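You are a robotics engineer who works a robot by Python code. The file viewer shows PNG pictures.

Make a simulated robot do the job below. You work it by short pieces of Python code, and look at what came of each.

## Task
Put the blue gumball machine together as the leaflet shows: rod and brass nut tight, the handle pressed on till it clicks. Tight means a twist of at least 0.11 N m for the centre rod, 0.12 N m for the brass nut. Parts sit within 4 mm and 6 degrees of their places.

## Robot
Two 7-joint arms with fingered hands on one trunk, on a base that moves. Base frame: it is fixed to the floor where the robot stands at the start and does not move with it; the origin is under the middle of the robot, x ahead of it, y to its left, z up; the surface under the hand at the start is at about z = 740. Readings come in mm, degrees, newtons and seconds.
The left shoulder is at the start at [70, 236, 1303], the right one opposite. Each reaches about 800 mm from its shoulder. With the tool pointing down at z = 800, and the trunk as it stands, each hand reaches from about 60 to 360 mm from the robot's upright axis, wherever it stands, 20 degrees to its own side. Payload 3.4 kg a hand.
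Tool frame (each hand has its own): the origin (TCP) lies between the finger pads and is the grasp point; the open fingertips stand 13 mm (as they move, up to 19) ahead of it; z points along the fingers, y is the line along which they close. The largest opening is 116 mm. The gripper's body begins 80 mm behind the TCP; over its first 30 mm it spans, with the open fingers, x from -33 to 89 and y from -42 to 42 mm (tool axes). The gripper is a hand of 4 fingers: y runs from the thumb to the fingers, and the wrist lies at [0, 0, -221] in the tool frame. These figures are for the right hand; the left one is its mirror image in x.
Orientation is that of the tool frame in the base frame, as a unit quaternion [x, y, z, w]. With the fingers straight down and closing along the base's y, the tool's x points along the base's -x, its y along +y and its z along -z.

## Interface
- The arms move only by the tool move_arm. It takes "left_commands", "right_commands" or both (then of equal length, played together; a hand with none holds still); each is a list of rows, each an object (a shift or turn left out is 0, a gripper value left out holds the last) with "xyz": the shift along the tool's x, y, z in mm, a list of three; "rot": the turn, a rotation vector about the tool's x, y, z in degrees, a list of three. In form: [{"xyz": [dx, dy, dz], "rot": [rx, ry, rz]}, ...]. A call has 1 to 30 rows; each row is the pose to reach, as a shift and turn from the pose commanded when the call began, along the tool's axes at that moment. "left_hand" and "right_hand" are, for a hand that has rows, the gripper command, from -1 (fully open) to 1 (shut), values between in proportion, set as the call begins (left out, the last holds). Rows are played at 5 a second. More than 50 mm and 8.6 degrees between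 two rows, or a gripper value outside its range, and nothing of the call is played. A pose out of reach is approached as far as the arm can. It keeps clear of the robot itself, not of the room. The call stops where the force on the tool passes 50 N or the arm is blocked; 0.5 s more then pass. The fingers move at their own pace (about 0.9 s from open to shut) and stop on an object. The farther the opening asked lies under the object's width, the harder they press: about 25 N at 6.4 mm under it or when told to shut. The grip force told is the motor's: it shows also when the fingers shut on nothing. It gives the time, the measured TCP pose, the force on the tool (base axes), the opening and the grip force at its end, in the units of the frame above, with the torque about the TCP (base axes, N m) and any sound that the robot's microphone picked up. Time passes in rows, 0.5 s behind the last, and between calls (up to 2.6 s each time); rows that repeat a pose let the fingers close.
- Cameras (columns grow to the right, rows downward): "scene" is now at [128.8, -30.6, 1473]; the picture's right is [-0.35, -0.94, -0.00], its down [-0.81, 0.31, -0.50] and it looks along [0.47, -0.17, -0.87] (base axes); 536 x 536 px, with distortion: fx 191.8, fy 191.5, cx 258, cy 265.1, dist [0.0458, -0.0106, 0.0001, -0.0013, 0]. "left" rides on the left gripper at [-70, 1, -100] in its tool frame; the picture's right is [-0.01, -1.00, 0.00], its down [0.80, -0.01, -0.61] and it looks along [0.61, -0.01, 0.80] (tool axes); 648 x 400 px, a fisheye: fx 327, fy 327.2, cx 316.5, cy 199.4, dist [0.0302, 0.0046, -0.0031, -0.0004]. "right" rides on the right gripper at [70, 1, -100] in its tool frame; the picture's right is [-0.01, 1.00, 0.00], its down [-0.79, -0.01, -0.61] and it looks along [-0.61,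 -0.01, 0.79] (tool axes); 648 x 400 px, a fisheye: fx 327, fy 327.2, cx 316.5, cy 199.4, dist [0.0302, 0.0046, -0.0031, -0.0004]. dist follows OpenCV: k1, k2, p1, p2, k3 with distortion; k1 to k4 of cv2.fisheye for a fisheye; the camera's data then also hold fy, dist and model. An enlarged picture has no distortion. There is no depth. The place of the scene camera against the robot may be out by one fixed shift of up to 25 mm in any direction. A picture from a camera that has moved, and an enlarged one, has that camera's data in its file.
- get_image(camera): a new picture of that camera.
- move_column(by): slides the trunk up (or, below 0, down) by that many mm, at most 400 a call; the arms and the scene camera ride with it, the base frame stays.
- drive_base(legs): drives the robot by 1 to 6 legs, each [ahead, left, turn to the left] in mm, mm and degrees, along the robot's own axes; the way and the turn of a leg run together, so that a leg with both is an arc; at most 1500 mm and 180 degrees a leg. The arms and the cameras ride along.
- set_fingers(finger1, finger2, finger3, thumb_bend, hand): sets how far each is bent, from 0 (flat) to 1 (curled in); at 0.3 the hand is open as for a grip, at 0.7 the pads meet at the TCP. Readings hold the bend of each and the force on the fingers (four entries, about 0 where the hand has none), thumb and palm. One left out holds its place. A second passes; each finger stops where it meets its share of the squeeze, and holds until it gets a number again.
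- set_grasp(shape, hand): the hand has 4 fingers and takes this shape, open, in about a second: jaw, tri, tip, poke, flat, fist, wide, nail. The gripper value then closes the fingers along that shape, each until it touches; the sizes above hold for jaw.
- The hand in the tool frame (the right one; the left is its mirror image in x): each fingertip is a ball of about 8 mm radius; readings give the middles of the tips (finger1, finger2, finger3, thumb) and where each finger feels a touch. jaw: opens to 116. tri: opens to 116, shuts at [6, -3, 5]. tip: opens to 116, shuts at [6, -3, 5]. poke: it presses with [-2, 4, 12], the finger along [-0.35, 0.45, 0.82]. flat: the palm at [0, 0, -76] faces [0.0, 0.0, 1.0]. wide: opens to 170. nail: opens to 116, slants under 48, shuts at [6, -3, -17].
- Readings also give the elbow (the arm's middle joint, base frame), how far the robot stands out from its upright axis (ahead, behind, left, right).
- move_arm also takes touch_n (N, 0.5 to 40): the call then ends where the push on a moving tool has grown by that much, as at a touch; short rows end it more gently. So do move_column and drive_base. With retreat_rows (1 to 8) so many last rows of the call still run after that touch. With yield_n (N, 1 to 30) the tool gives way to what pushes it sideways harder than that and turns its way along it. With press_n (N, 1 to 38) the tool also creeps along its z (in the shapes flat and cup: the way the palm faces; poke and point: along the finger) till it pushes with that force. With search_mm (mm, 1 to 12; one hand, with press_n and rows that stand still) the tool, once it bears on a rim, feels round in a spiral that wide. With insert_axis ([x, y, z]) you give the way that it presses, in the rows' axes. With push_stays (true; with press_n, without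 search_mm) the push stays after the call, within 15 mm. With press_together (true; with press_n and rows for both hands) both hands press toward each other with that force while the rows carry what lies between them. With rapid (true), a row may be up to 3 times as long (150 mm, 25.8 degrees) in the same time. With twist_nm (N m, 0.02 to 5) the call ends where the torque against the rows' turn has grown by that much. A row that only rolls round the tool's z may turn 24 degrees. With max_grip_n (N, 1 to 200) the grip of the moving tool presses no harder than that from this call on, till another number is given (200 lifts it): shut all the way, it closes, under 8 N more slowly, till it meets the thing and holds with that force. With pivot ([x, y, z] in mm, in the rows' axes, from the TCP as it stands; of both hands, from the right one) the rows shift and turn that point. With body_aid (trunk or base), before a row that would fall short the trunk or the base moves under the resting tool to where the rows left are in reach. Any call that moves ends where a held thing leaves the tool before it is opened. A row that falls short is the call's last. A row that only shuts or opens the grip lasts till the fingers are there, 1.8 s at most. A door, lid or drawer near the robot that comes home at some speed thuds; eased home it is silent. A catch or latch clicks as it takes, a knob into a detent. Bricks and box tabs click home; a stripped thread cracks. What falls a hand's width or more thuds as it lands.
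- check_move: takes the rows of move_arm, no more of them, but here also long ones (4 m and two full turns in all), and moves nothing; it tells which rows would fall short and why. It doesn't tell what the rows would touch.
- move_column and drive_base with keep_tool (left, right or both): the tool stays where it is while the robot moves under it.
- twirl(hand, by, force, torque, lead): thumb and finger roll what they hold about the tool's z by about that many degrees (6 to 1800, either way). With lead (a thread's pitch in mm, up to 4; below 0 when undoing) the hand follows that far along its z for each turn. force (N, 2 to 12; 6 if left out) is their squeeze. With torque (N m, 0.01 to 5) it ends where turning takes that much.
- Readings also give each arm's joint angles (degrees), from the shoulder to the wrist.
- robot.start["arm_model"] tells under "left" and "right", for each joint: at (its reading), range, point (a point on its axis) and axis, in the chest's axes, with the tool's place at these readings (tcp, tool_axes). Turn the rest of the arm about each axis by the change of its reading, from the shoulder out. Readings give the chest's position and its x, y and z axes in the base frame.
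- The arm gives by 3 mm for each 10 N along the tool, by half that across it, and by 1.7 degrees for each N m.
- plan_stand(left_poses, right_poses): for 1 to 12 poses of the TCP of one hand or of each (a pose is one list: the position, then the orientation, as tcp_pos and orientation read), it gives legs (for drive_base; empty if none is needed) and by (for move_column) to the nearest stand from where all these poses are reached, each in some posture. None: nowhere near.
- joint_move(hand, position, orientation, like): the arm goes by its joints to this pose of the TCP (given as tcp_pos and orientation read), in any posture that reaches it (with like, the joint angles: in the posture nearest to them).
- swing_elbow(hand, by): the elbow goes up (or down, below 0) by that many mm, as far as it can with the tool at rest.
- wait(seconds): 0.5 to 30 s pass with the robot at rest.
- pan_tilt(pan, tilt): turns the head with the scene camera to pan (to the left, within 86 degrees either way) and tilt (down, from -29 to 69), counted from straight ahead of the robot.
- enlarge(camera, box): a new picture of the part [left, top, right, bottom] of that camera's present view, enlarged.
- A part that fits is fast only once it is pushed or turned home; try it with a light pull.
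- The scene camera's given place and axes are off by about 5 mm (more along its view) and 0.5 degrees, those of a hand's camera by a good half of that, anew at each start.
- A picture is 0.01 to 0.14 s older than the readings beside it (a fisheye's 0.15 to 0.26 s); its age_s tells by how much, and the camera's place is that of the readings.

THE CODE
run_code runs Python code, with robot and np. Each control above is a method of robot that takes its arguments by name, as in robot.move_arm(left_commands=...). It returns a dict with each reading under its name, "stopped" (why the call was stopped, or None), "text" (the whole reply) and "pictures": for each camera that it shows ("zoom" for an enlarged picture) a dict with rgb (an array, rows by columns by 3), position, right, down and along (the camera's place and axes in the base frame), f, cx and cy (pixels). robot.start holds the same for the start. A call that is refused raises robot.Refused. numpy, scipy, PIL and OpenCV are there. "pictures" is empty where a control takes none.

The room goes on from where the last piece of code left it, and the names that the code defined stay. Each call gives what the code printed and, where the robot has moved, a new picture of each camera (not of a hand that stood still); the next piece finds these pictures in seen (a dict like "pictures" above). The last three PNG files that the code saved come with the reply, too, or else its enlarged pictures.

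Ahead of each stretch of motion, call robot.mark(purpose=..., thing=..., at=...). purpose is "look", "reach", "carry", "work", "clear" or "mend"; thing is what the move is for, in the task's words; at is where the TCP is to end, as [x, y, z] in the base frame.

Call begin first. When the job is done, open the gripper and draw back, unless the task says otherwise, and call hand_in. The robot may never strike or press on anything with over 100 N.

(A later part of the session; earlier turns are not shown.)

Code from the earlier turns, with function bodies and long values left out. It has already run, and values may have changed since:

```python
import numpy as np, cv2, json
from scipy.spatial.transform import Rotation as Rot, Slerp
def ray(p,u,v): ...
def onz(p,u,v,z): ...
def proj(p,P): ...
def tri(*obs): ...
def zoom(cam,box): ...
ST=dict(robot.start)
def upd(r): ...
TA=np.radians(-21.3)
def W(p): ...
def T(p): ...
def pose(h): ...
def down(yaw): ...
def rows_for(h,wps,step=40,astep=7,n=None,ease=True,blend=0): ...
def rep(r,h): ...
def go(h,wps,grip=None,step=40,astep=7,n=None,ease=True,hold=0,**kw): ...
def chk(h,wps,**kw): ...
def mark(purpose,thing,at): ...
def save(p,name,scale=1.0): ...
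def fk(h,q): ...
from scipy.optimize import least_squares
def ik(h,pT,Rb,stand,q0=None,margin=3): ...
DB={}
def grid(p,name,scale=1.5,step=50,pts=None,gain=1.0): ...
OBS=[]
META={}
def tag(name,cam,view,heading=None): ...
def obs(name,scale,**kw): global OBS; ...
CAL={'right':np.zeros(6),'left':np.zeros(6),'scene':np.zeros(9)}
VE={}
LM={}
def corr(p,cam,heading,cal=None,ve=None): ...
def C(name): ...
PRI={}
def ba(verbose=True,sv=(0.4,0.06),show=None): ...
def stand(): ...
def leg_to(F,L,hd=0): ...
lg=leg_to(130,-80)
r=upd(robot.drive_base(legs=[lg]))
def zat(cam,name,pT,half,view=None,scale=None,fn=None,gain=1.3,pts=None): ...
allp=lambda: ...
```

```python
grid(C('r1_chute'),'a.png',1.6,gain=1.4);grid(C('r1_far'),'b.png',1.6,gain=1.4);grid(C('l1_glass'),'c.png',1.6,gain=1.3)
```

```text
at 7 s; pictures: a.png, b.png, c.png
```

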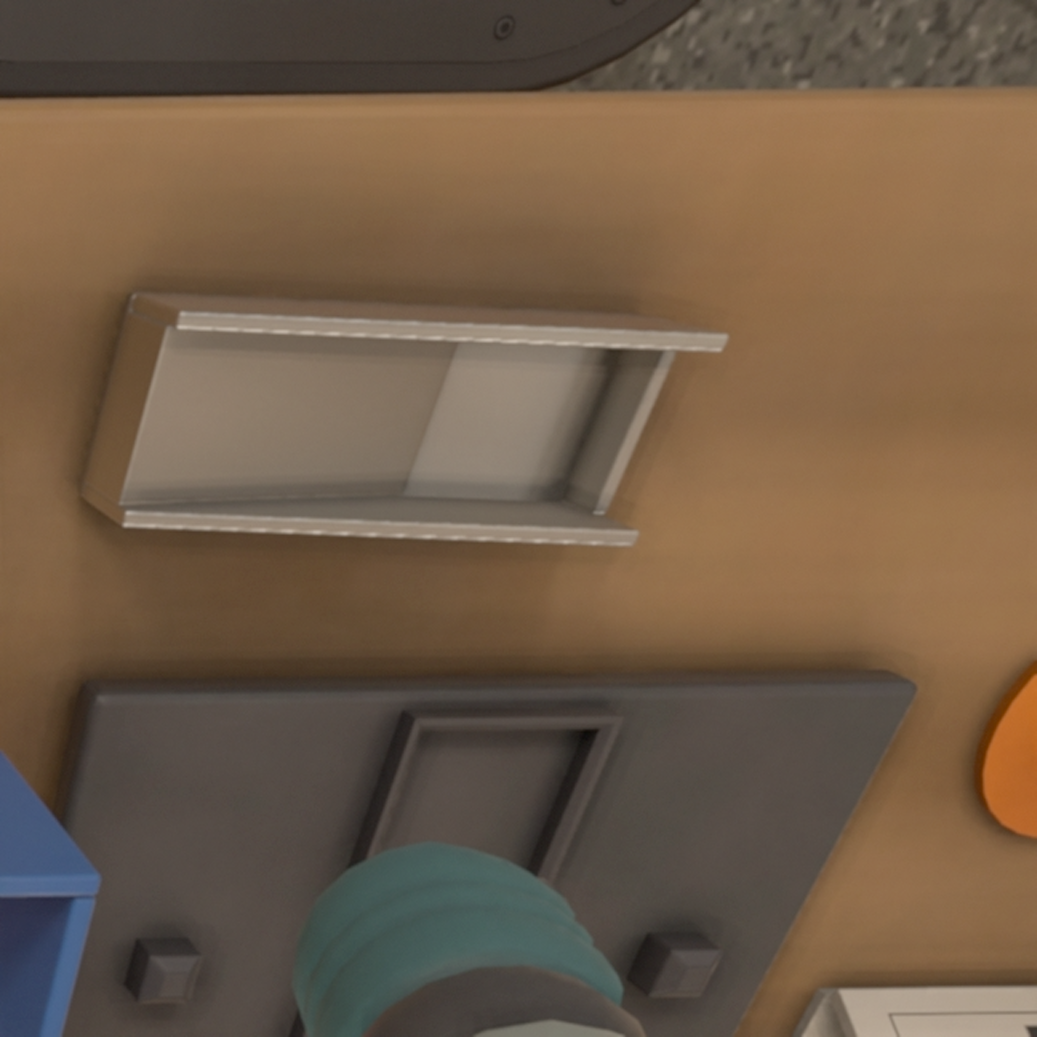

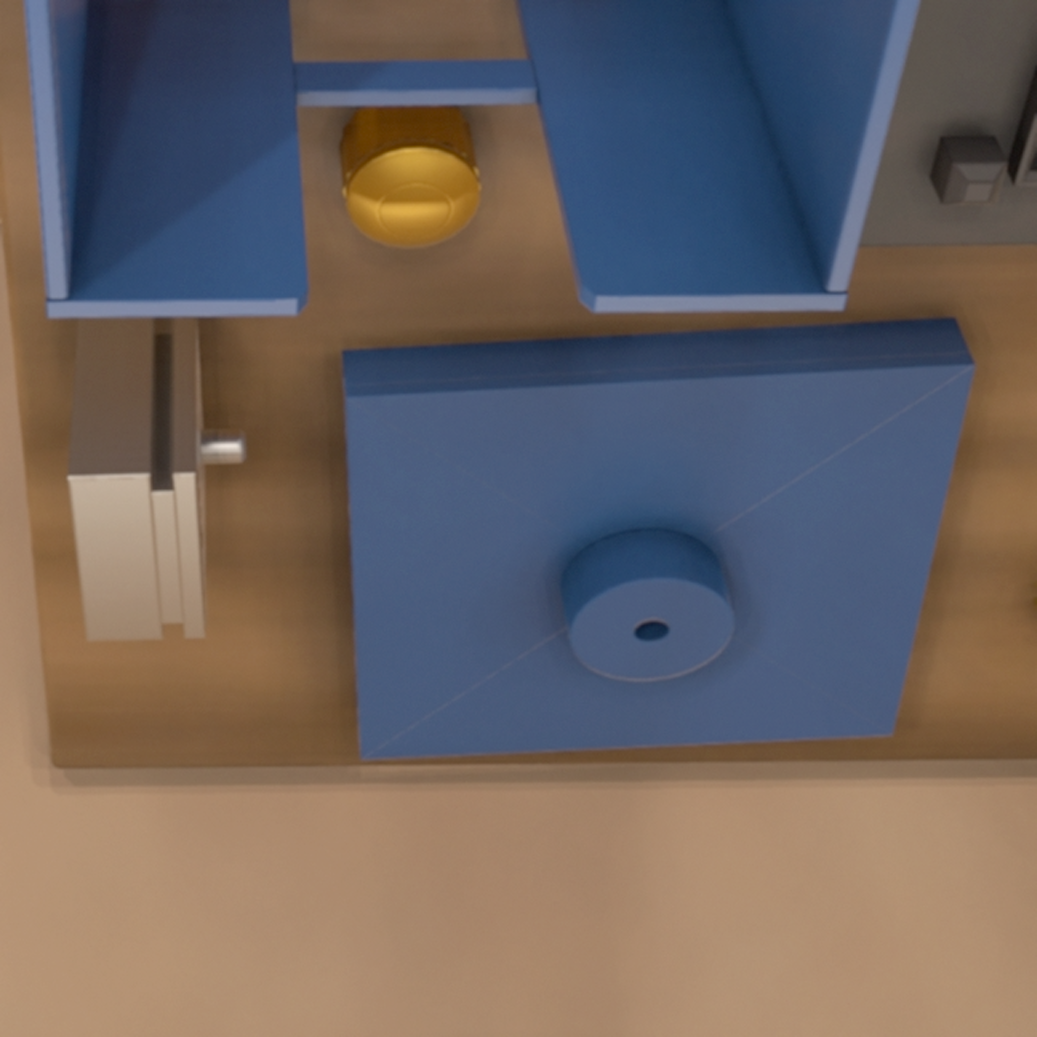

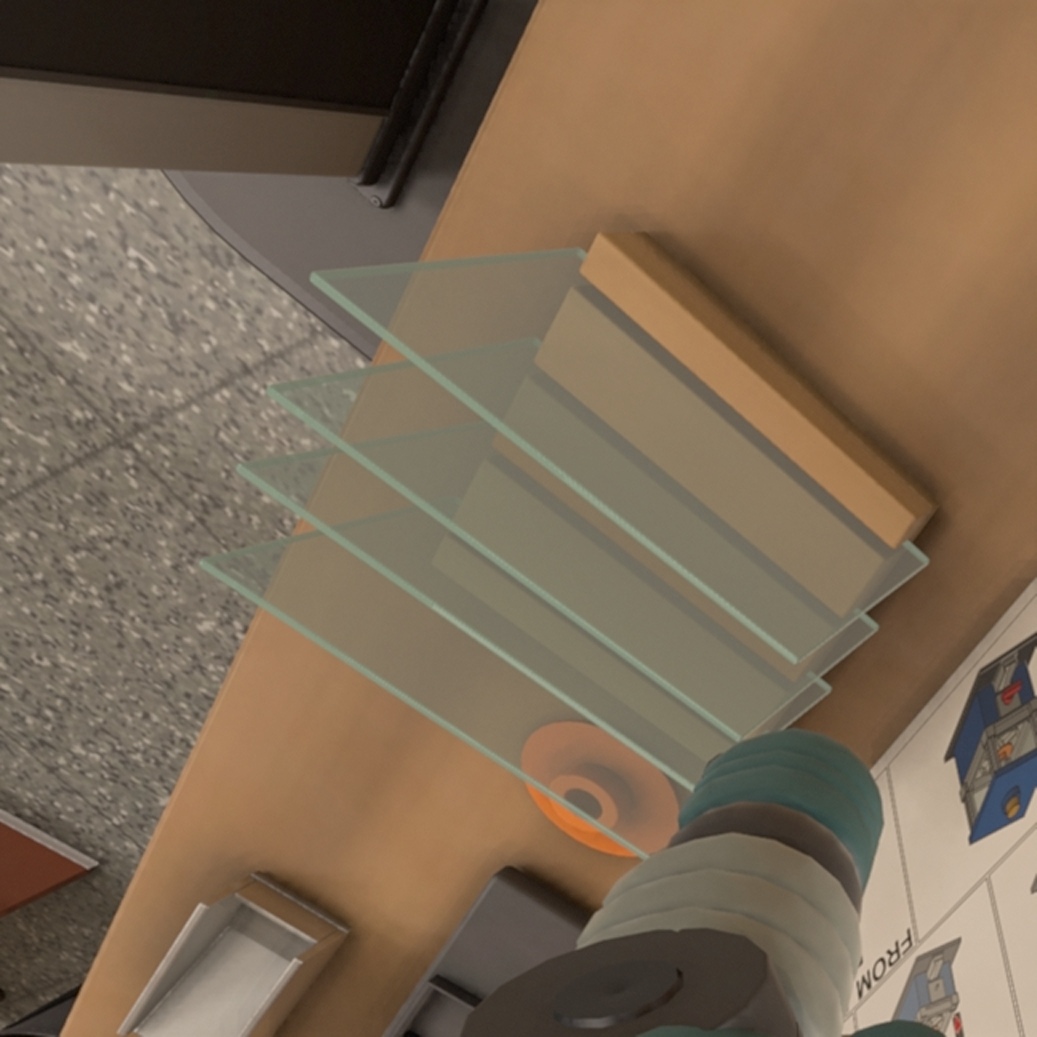

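```python
obs('s1_base',2,A_nl=(532,872),A_nr=(679,816),A_fl=(401,528),A_fr=(535,479),B_nl=(286,494),B_nr=(597,386),B_fl=(233,346),B_fr=(533,241),p_nl=(329,719),p_nr=(723,575),p_fl=(199,358),p_fr=(572,231),tip=(441,226),ring1=(451,387),ring2=(443,250),h_nl_bot=(981,724),h_fl_top=(812,157),h_nl_top=(1033,599),c_fl=(645,970),c_fr=(993,852),c_nr=(1046,979),orange_top=(85,1022),lid_nl=(450,100))
obs('s1_right',2,h_fl_top=(457,612),h_fr_top=(863,476),h_nl_top=(658,1015),h_nr_bot=(1000,977),lid_nl=(131,559),lid_nr=(508,412),lid_fr=(326,121),lid_hole=(234,299),m_fl=(569,235),m_fr=(638,213),m_nr=(714,332),m_nl=(639,358),tip=(120,676),nut_top=(557,563),shaft=(566,360),h_sl_bot=(557,725),h_sr_bot=(683,679))
obs('r1_box',1.6,h_nl_top=(914,208),h_nr_top=(129,216),h_fl_top=(775,772),h_fr_top=(169,779),h_nl_bot=(771,26),h_nr_bot=(162,32),p_nr=(983,307),p_fr=(875,679),B_nr=(943,532),B_fr=(904,679),h_sl_bot=(523,514),h_sr_bot=(351,516))
obs('r1_chute',1.6,c_nr=(180,312),c_nl=(728,334),c_fr=(125,527),c_fl=(632,545),A_nr=(412,714),A_nl=(625,714),p_nl=(689,975),p_nr=(172,981))
obs('r1_far',1.6,lid_nl=(972,364),lid_nr=(346,396),lid_fr=(360,759),lid_fl=(892,735),lid_hole=(651,630),m_nr=(68,476),m_nl=(196,473),m_fr=(86,640),m_fl=(205,637),nut_top=(413,198),shaft=(244,448))
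obs('s0_far',2,lid_fl=(355,273),lid_fr=(743,260),lid_hole=(607,389),m_fl=(976,420),m_fr=(1058,419))
obs('l1_glass',1.6,orange_top=(583,804),c_nl=(201,904),c_fl=(300,962),c_nr=(118,1031))
ba()
```

```text
rms 0.72 {'right': array([-1.78, -2.15,  0.73,  0.2 ,  0.02, -0.33]), 'left': array([ 0.33,  0.53, -1.39, -0.11, -0.01,  0.21]), 'scene': array([ 0.27, -0.23, -2.28, -0.46,  0.15, -0.22, -4.74, -1.29, 14.11])}
out [('l0_chute', 'p_nl', array([2.51, 4.69])), ('l0_chute', 'p_nr', array([2.13, 2.19])), ('l0_chute', 'c_fr', array([1.43, 2.29])), ('r0_far', 'lid_nl', array([-2.41,  2.33])), ('r1_chute', 'A_nr', array([-0.18,  3.61])), ('r1_far', 'lid_nl', array([ 0.33, -3.28]))]
  A_nl [ 441.5 -191.2  759.3]
  A_nr [ 442.2 -234.5  757.7]
  A_fl [ 548.9 -192.4  758.6]
  A_fr [ 548.7 -234.4  758.7]
  B_nl [ 571.2 -164.8  757.5]
  B_nr [ 571.6 -262.5  757.2]
  B_fl [ 622.  -165.3  758.5]
  B_fr [ 622.  -262.4  759.3]
  p_nl [ 499.9 -154.2  763.9]
  p_fl [ 619.4 -154.2  763.9]
  p_fr [ 618.8 -273.1  764.3]
  tip [ 558.2 -212.5  911.3]
  ring1 [ 559.1 -213.2  818.6]
  ring2 [ 558.8 -212.8  896.8]
  h_nl_bot [ 439.8 -327.9  740.5]
  h_fl_top [ 578.9 -327.7  840.1]
  p_nr [ 499.4 -272.7  764.6]
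  c_nr [ 364.8 -306.8  767.1]
  c_fr [ 400.  -308.3  768.3]
  c_nl [ 370.  -207.2  766.7]
  c_fl [ 405.1 -209.5  767.3]
  h_nl_top [ 440.2 -327.3  839.3]
  gear_top [ 784.7 -174.9  760.5]
  lid_nl [ 682.5 -257.   753.4]
  orange_top [448.7 -67.  752.9]
  h_fr_top [ 578.  -467.9  841.1]
  h_nr_bot [ 437.5 -466.9  745.2]
  lid_nr [ 691.3 -407.2  755. ]
  lid_fr [ 842.6 -398.8  754.6]
  lid_hole [ 762.5 -327.8  771. ]
  m_fl [ 728.  -442.1  797.2]
  m_fr [ 728.5 -470.3  797.3]
  m_nr [ 671.1 -471.6  796.8]
  m_nl [ 671.7 -443.3  795.7]
  nut_top [ 624.4 -394.6  758.7]
  shaft [ 698.4 -432.2  765. ]
  h_sl_bot [ 574.9 -374.   740.8]
  h_sr_bot [ 575.2 -422.4  740.6]
  lid_fl [ 832.2 -248.6  755.6]
at 7 s; pictures: none, as the robot has not moved
```

```python
def toolpts(h,pts):
    p,R=pose(h);return [T(p+R.apply(x)) for x in pts]
def boxlines(h,lo,hi):
    x0,y0,z0=lo;x1,y1,z1=hi
    return [toolpts(h,[(x0,y0,z),(x1,y0,z),(x1,y1,z),(x0,y1,z),(x0,y0,z)]) for z in(z0,z1)]
p=T(pose('right')[0])
zat('scene','s1_hand',p+[0,0,110],55,fn='a.png',pts=boxlines('right',(-33,-42,-110),(89,42,-80))+[[x] for x in toolpts('right',ST['right_fingertips']+[[70,1,-100],[0,0,-221]])])
p=T(pose('left')[0])
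zat('scene','s1_lhand',p+[0,0,80],60,fn='b.png',pts=boxlines('left',(-89,-42,-110),(33,42,-80))+[[x] for x in toolpts('left',ST['left_fingertips']+[[-70,1,-100],[0,0,-221]])])
g=robot.get_image(camera='left')['pictures']['left'];print(proj(g,pose('right')[0]+[0,0,100]))
```

```text
[[-59.79 365.4 ]]
at 7 s; pictures: a.png, b.png
```

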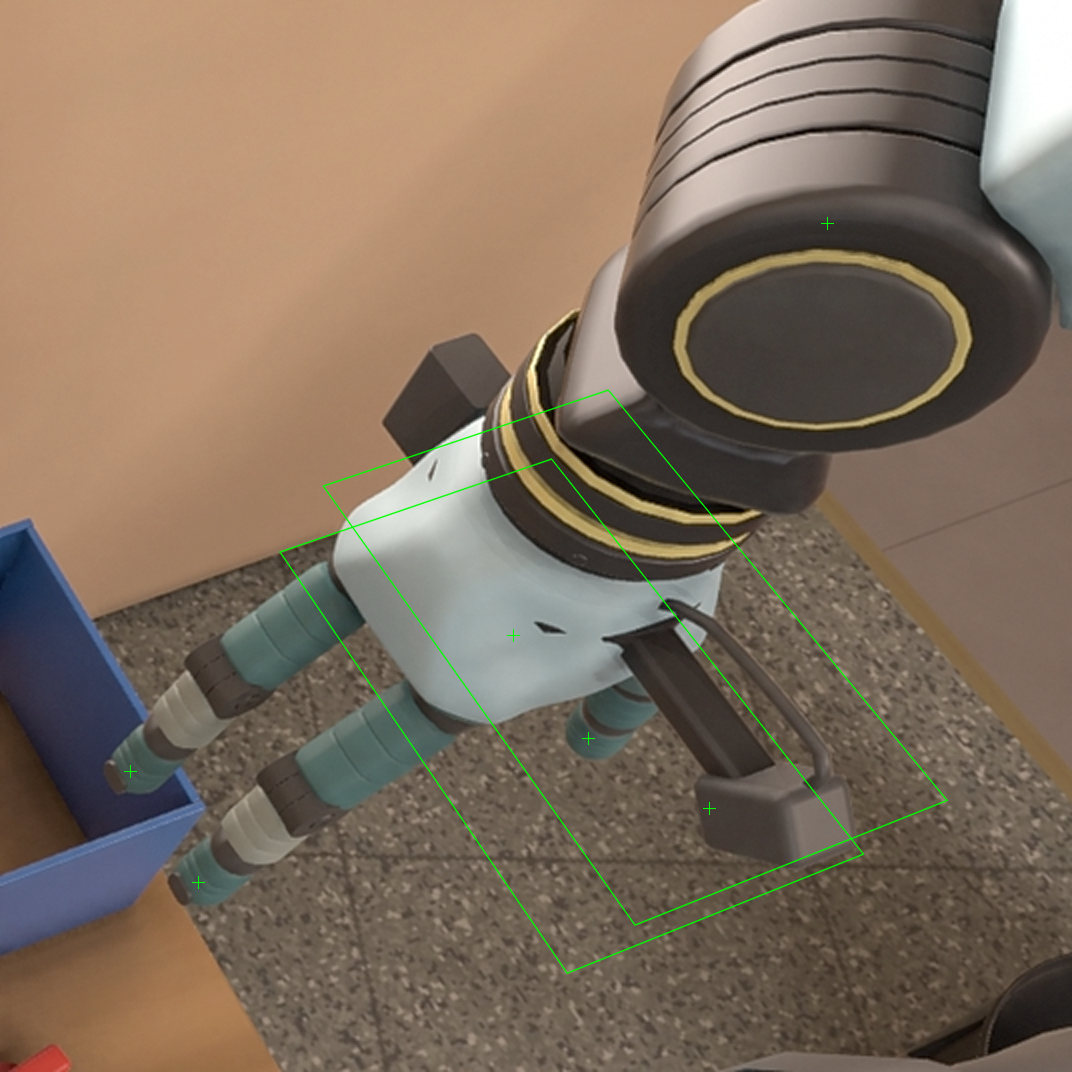

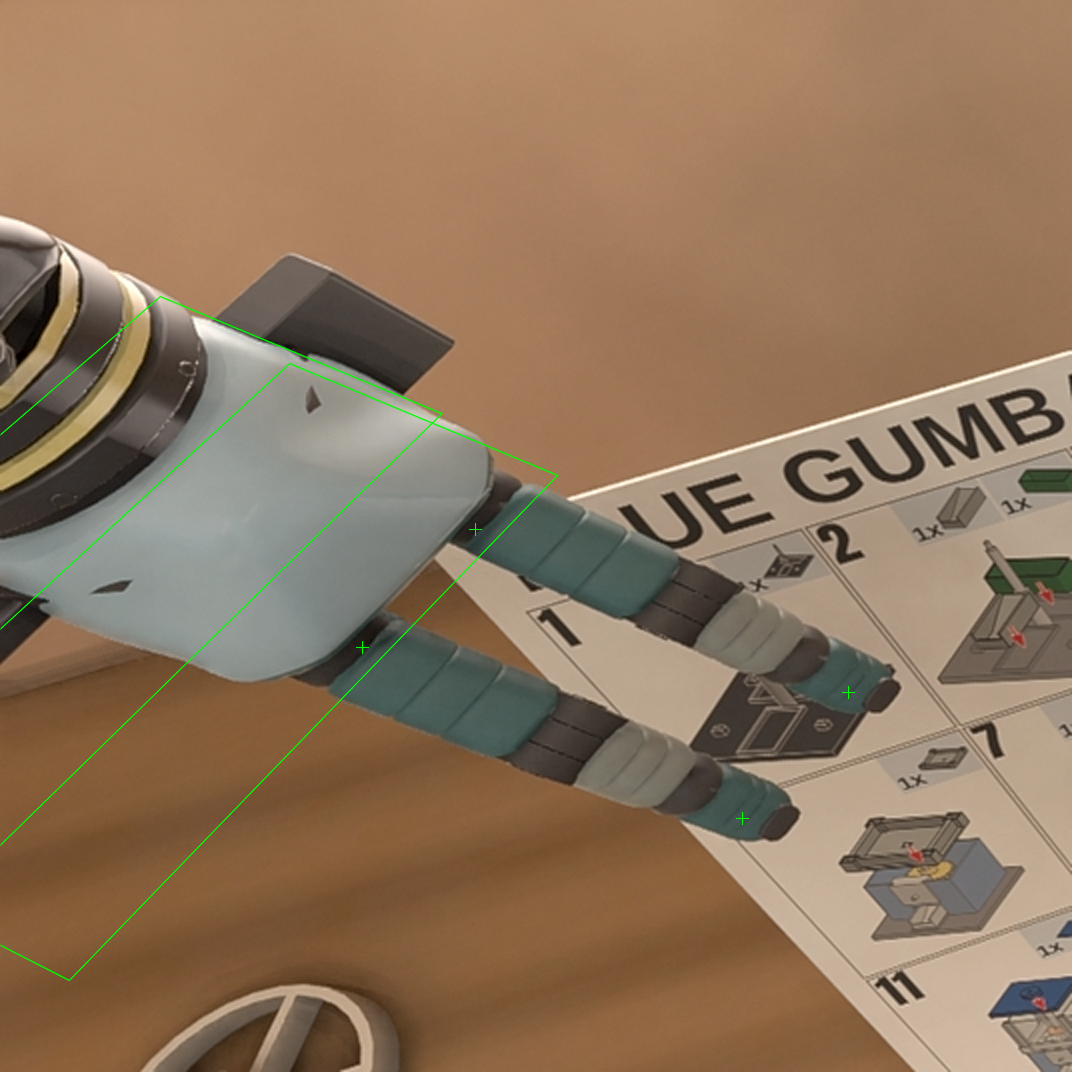

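```python
def px(name,scale,u,v): return (u+.5)/scale-.5,(v+.5)/scale-.5
def rayT(name,scale,u,v):
    o,d=ray(C(name),*px(name,scale,u,v));return T(o),T(d)
def hit(name,scale,u,v,ax,val):
    o,d=rayT(name,scale,u,v);return o+d*(val-o[ax])/d[ax]
def hit_tool(name,scale,u,v,h,ax,val,ps=None):
    o,d=ray(C(name),*px(name,scale,u,v));p,R=ps or pose(h);o=R.inv().apply(o-p);d=R.inv().apply(d);return o+d*(val-o[ax])/d[ax]
for uv in[(384,423),(433,347),(413,462)]: print(hit_tool('s1_hand',2,*uv,'right',1,9))
print(hit_tool('s1_hand',2,475,335,'right',1,-9))
for uv in[(454,342),(332,272),(404,392),(262,332)]: print(hit_tool('s1_lhand',2,*uv,'left',1,9))
print(hit_tool('s1_lhand',2,292,254,'left',1,-9))
for uv in[(697,780),(706,845),(785,862),(788,800)]: print(hit_tool('s1_hand',2,*uv,'right',1,13))
```

```text
[-49.     9.   -99.73]
[ -49.46    9.   -130.02]
[-35.96   9.   -99.72]
[ -52.72   -9.   -123.08]
[ 49.75   9.   -94.48]
[  49.67    9.   -124.28]
[ 35.56   9.   -94.13]
[  32.85    9.   -124.76]
[  50.61   -9.   -120.36]
[  66.73   13.   -117.05]
[  78.54   13.   -106.83]
[  90.4    13.   -123.29]
[  80.89   13.   -135.1 ]
at 7 s; pictures: none, as the robot has not moved
```

```python
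def G(gap): return float(np.clip(1-gap/58.,-1,1))
def rows2(lw,rw,step=40,astep=7):
    n=max(len(rows_for('left',lw,step,astep)),len(rows_for('right',rw,step,astep)))
    return rows_for('left',lw,step,astep,n),rows_for('right',rw,step,astep,n)
def go2(lw,rw,lg=None,rg=None,step=40,astep=7,check=True,**kw):
    l,r=rows2(lw,rw,step,astep)
    if check:
        c=robot.check_move(left_commands=l,right_commands=r)
        if 'every row is in reach' not in c['text'] or 'short' in c['text']: print(c['text']);return None
    a={}
    if lg is not None:a['left_hand']=lg
    if rg is not None:a['right_hand']=rg
    r=upd(robot.move_arm(left_commands=l,right_commands=r,**a,**kw));rep(r,'left');rep(r,'right');return r
def goc(h,wps,grip=None,step=40,astep=7,n=None,ease=True,**kw):
    c=robot.check_move(**{h+'_commands':rows_for(h,wps,step,astep,n,ease)})
    if 'every row is in reach' not in c['text']: print(c['text']);raise RuntimeError('out of reach')
    return go(h,wps,grip,step,astep,n,ease,**kw)
mark('reach','chute',W([385.4,-250,770]))
r=go2([(W([640,190,1085]),down(160)),(W([705,130,1090]),down(180))],[(W([388,-290,900]),down(-70)),(W([385.4,-250,825]),down(-93))],rg=G(58))
print(ST['right_fingertips'],ST['right_elbow'],ST['chest position'])
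```

```text
right hand would fall short: row 3, 4 (row 3: joint 4 at its end (1 is at the shoulder); short by 17.0 mm and 7.0 degrees; another posture of the arm reaches the last pose; with body_aid the robot looks for a place from which the rows are in reach)
left fingertips at the last pose, as now bent (base frame): [[663.0, -188.0, 1086.0], [698.0, -201.0, 1086.0], [746.0, -78.0, 1086.0], [711.0, -65.0, 1086.0]]
right fingertips at the last pose, as now bent (base frame): [[336.0, -381.0, 822.0], [320.0, -416.0, 822.0], [200.0, -361.0, 821.0], [215.0, -327.0, 821.0]]
[[18.6, 66.5, 4.5], [-18.9, 66.7, 5.1], [-18.2, -65.8, 4.8], [19.3, -65.7, 4.6]] [10.4, -597.4, 1447.6] [97.6, -130.5, 1303.9]
at 7 s; pictures: scene
```

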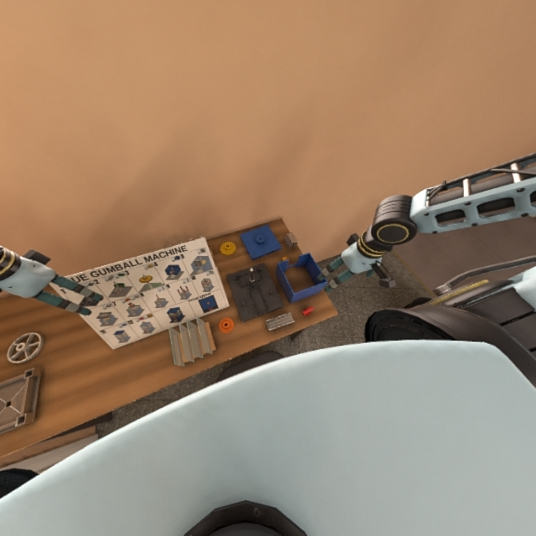

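```python
r=go2([(W([640,190,1085]),down(160)),(W([705,130,1090]),down(180))],[(W([400,-415,930]),down(-22)),(W([390,-290,885]),down(-72)),(W([385.4,-250,825]),down(-93))],rg=G(58))
print(ST['right_fingertips'],ST['right_elbow'],ST['chest position'])
```

```text
[left] t=10.7 stop=None T=[ 705.37  131.08 1089.7 ] yaw=179.9 zax=[0.001, -0.006, -1.0] F=[-0.7   0.15 -0.2 ] tq=[ 0.02  0.02 -0.04] gap=116.0 gf=0.0 ff=[0.0, 0.0, 0.0, 0.0, 0.0, 0.1] q=[71.9, 33.0, -58.3, 73.9, -111.1, 105.4, 124.3]
    left joints allow a turn about the tool's z of: [290.0, -50.0] | right joints allow a turn about the tool's z of: [130.0, -280.0]
[right] t=10.7 stop=None T=[ 384.43 -249.61  827.6 ] yaw=-92.8 zax=[-0.002, -0.006, -1.0] F=[ 1.65 -0.11 -1.2 ] tq=[-0.01  0.03 -0.04] gap=58.0 gf=0.1 ff=[0.0, 0.1, 0.1, 0.0, 0.0, 0.0] q=[-13.4, 34.8, -37.5, 124.5, 17.4, -91.5, 49.5]
    left joints allow a turn about the tool's z of: [290.0, -50.0] | right joints allow a turn about the tool's z of: [130.0, -280.0]
[[18.2, 37.7, 4.9], [-19.1, 37.2, 5.0], [-19.4, -37.7, 5.3], [18.7, -36.8, 3.7]] [-13.9, -494.4, 1069.6] [95.4, -128.1, 1303.1]
at 11 s; pictures: scene, right, left
```

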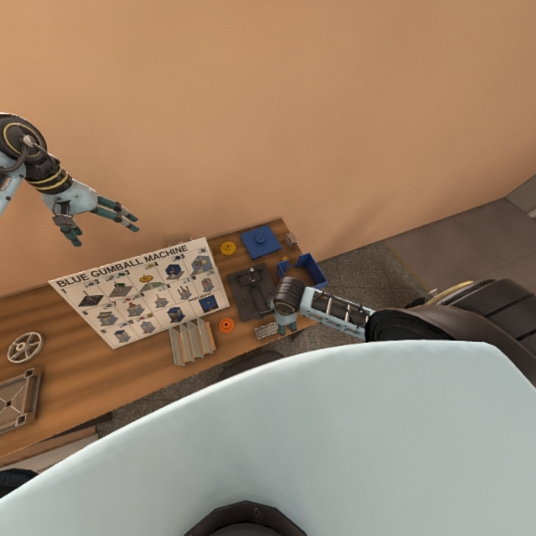

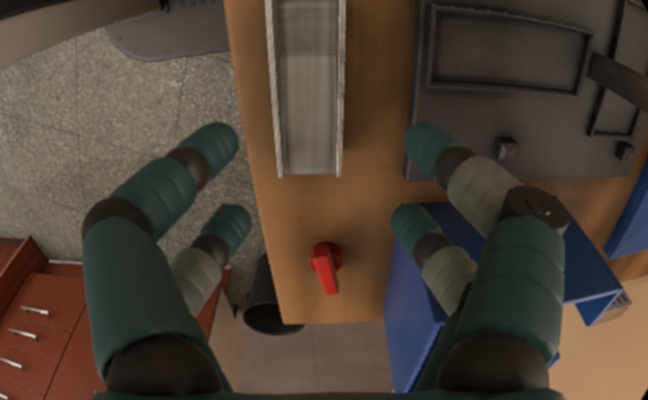

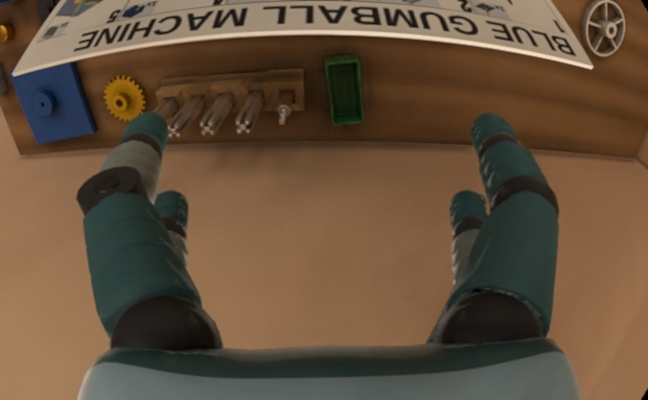

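```python
def zbox(cam,name,box,fn=None,scale=None,gain=1.3,pts=None):
    DB[name]=zoom(cam,box);tag(name,cam,name.split('_')[0])
    if fn: grid(C(name),fn,scale or (2 if cam=='scene' else 1.6),gain=gain,pts=pts)
zbox('left','l2_box',[265,35,385,155],'a.png',gain=1.5)
zbox('left','l2_posts',[145,20,315,190])
zbox('left','l2_gear',[0,0,170,170])
zbox('left','l2_wheel',[540,0,648,108])
zbox('right','r2_base',[410,0,630,220],'b.png',gain=1.5,pts=[[LM[k]] for k in LM if k[:2] in('A_','B_','p_')])
zbox('right','r2_chute',[210,90,430,310],'c.png',gain=1.3,pts=[[LM[k]] for k in LM if k[:2] in('c_',)]+[[x] for x in toolpts('right',ST['right_fingertips'])])
zbox('right','r2_handle',[270,215,378,323])
```

```text
at 11 s; pictures: a.png, b.png, c.png
```

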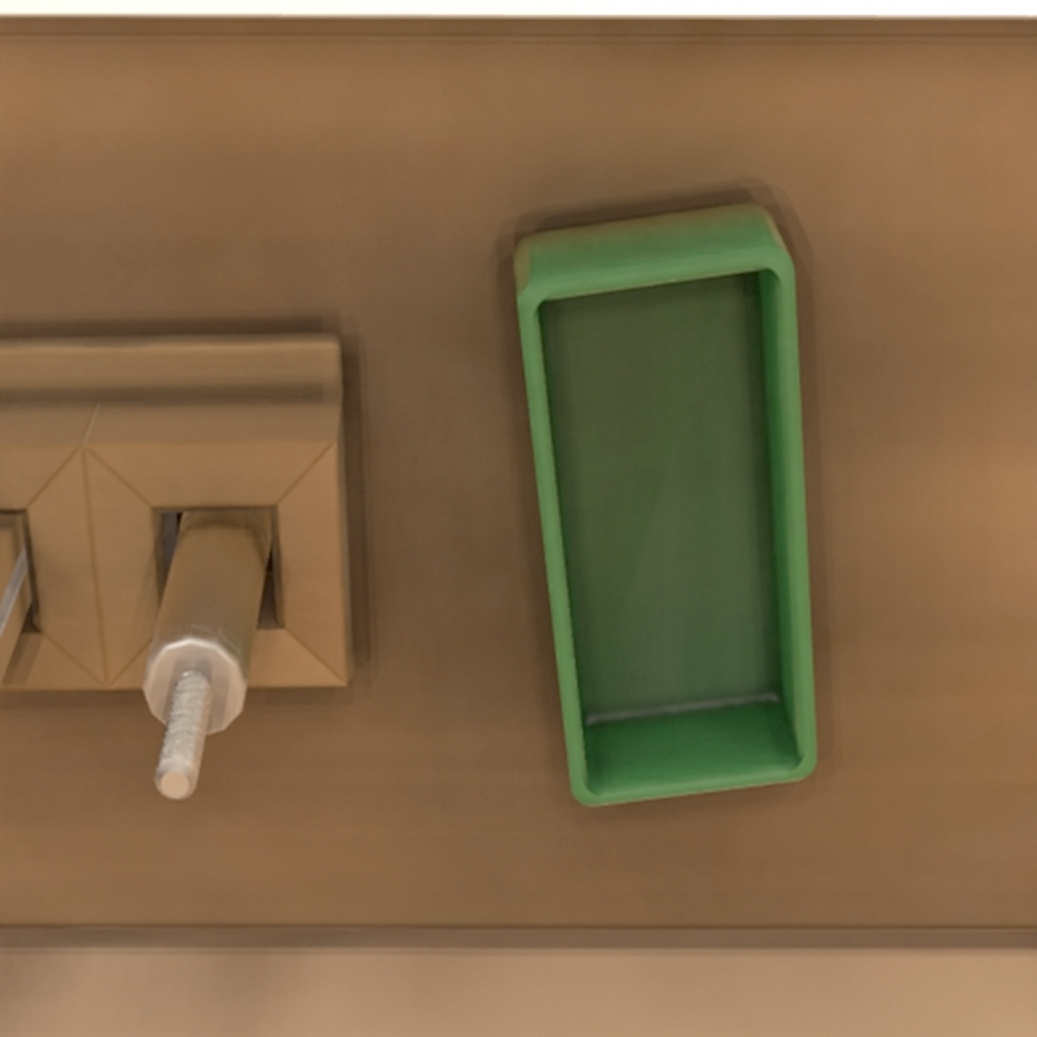

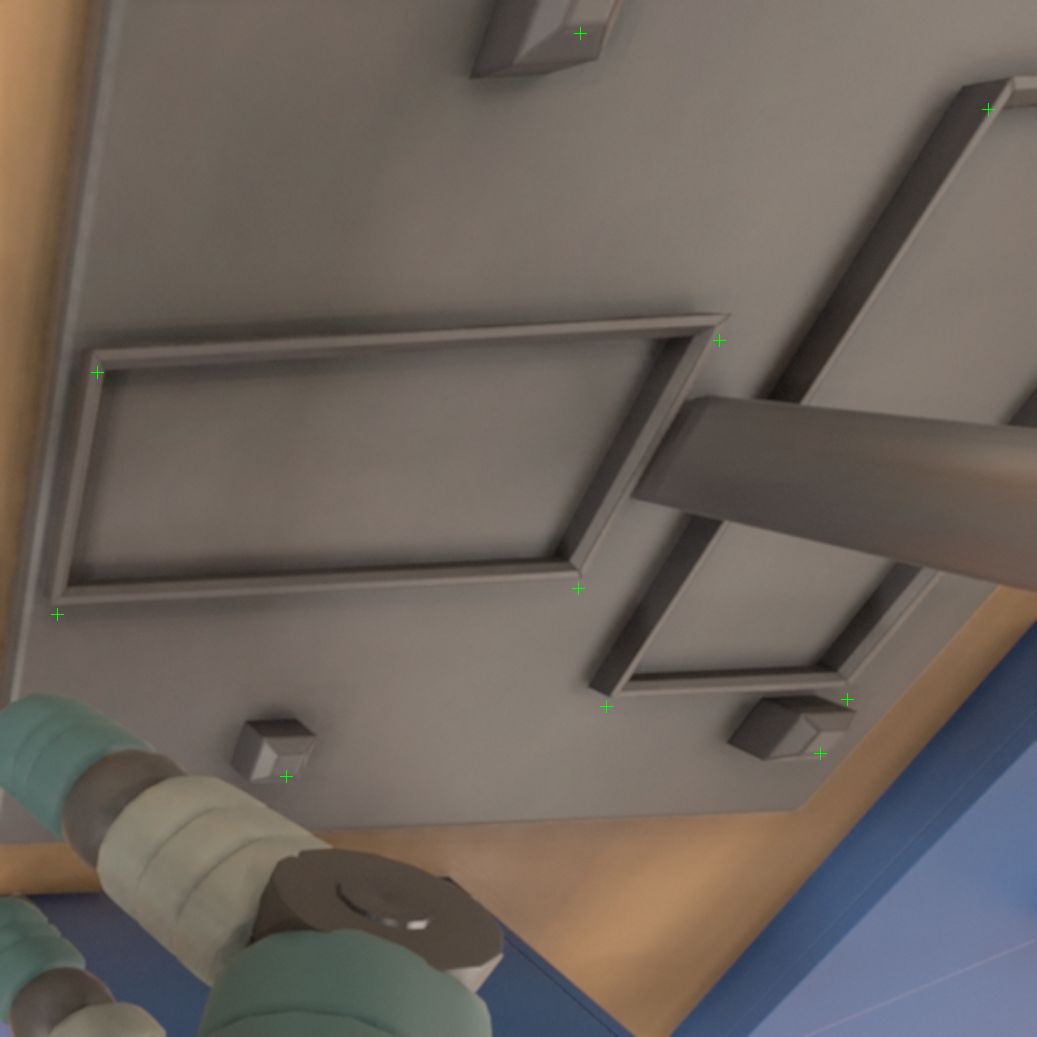

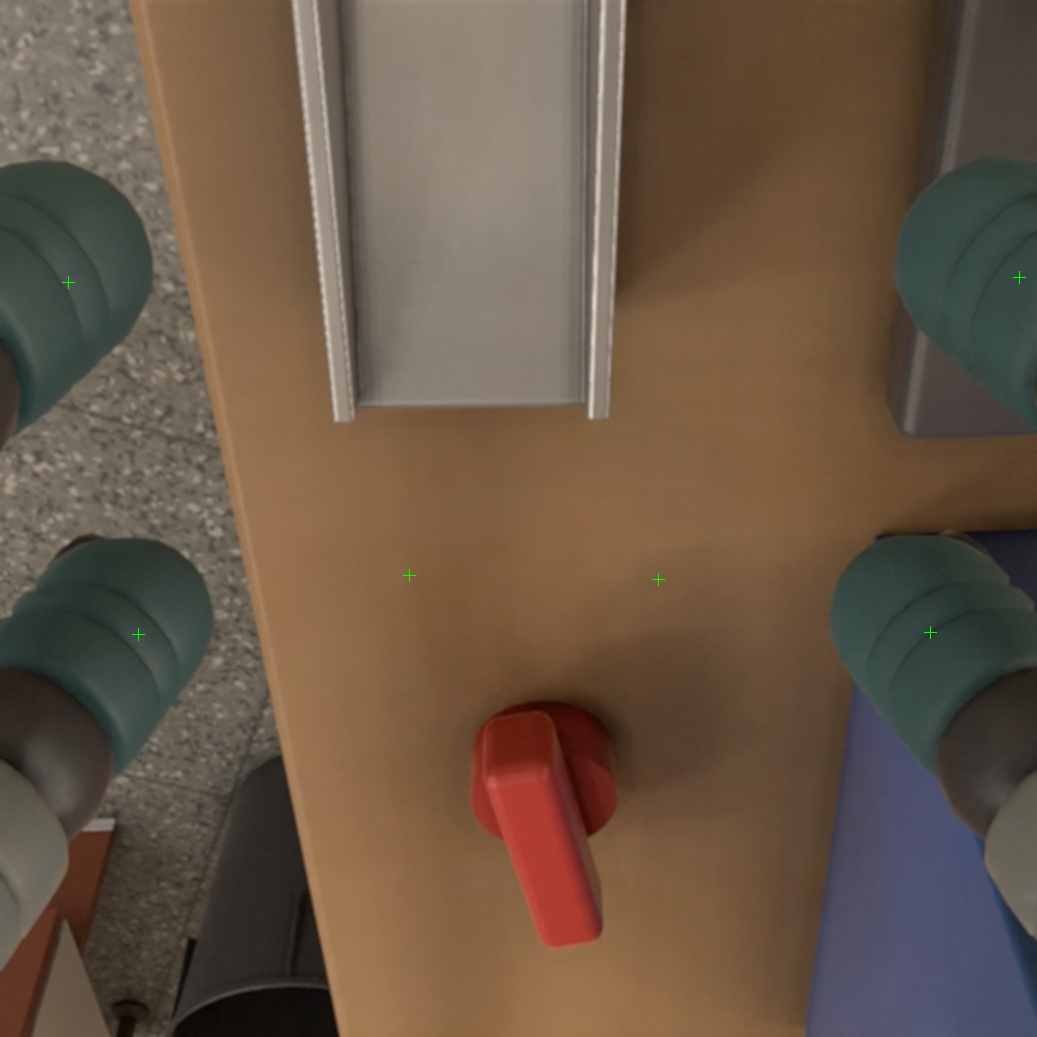

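```python
grid(C('l2_posts'),'a.png',1.6,gain=1.5);grid(C('l2_gear'),'b.png',1.6,gain=1.5,pts=allp());grid(C('r2_handle'),'c.png',1.2,gain=1.3)
```

```text
at 11 s; pictures: a.png, b.png, c.png
```

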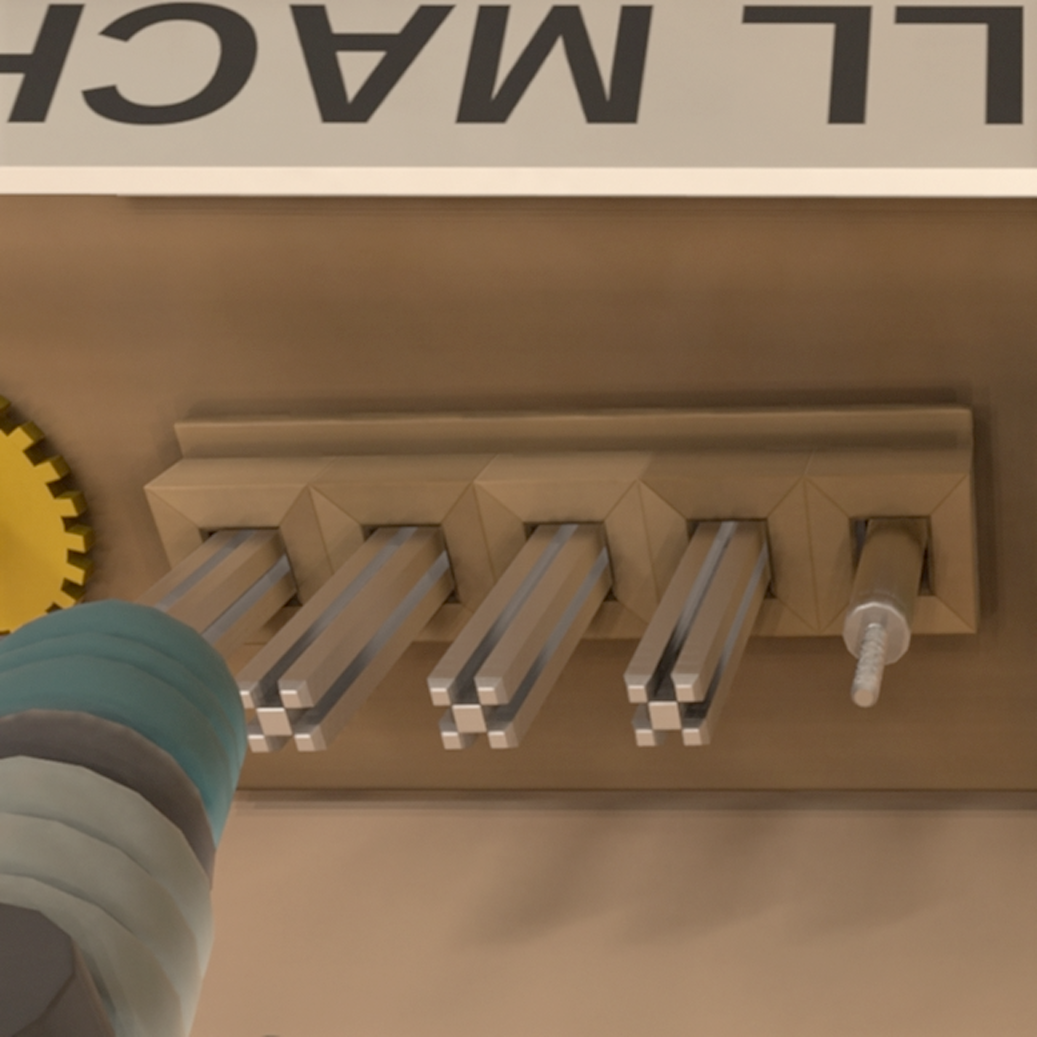

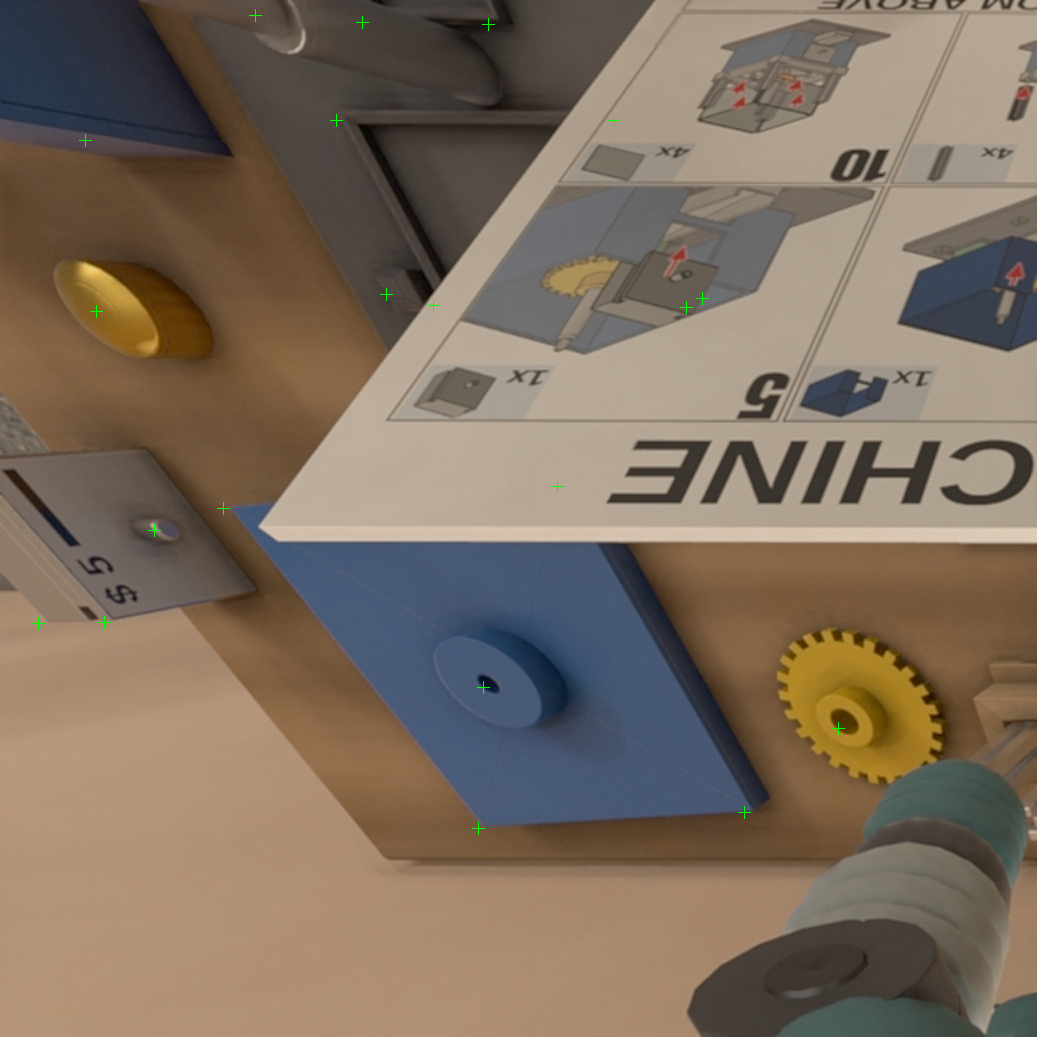

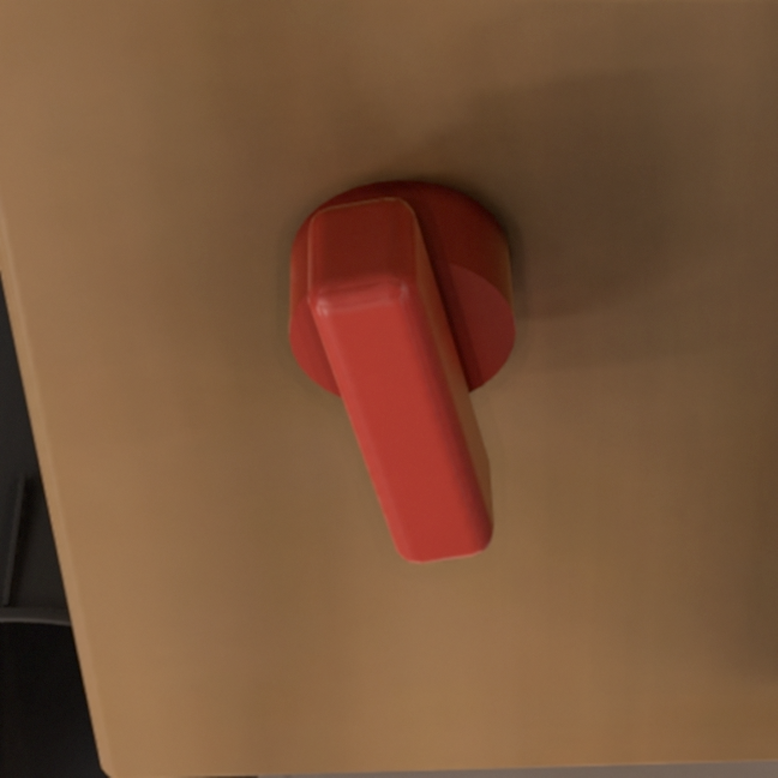

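```python
zat('scene','s2_chute',[430,-250,760],45,fn='a.png',gain=1.3,pts=allp())
g=robot.get_image(camera='right')['pictures']['right'];DB['r2_full']=g;tag('r2_full','right','r2');grid(C('r2_full'),'b.png',1.8,pts=allp())
print(r['text'])
```

```text
t: 10.7
left_tcp_pos: [704.8, -134.1, 1089.7]
left_orientation: [0.983, -0.186, 0.0, 0.003]
left_ft_force: [-0.6, 0.4, -0.2]
left_torque: [0.03, 0.01, -0.04]
left_finger_gap: 116.0
left_finger_force: 0.0
left_shape: jaw
left_bend: [0.3, 0.3, 0.3, 0.3]
left_finger forces: [0.0, 0.0, 0.0, 0.0, 0.0, 0.1]
left_fingertips: [[-18.8, 65.5, 4.9], [18.2, 66.5, 4.8], [18.8, -66.0, 4.8], [-18.8, -66.2, 5.2]]
left_joint angles: [71.9, 33.0, -58.3, 73.9, -111.1, 105.4, 124.3]
left_elbow: [514.5, 95.2, 1244.6]
right_tcp_pos: [267.5, -372.2, 827.6]
right_orientation: [0.839, 0.544, -0.003, 0.001]
right_ft_force: [1.5, -0.7, -1.2]
right_torque: [0.0, 0.03, -0.04]
right_finger_gap: 58.0
right_finger_force: 0.1
right_shape: jaw
right_bend: [0.5, 0.5, 0.5, 0.5]
right_finger forces: [0.0, 0.1, 0.1, 0.0, 0.0, 0.0]
right_fingertips: [[18.2, 37.7, 4.9], [-19.1, 37.2, 5.0], [-19.4, -37.7, 5.3], [18.7, -36.8, 3.7]]
right_joint angles: [-13.4, 34.8, -37.5, 124.5, 17.4, -91.5, 49.5]
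right_elbow: [-13.9, -494.4, 1069.6]
left joints allow a turn about the tool's z of: [290.0, -50.0]
right joints allow a turn about the tool's z of: [130.0, -280.0]
trunk travel left (down, up): [-810.0, 130.0]
robot x, y, heading: [92.5, -128.8, -22.0]
stands out: [618.0, 263.0, 441.0, 452.0]
chest position: [95.4, -128.1, 1303.1]
chest axes: [[0.9273, -0.3742, -0.0022], [0.3742, 0.9273, -0.0001], [0.0021, -0.0008, 1.0]]
head pan, tilt: [-20.6, 60.0]
at 11 s; pictures: a.png, b.png
```

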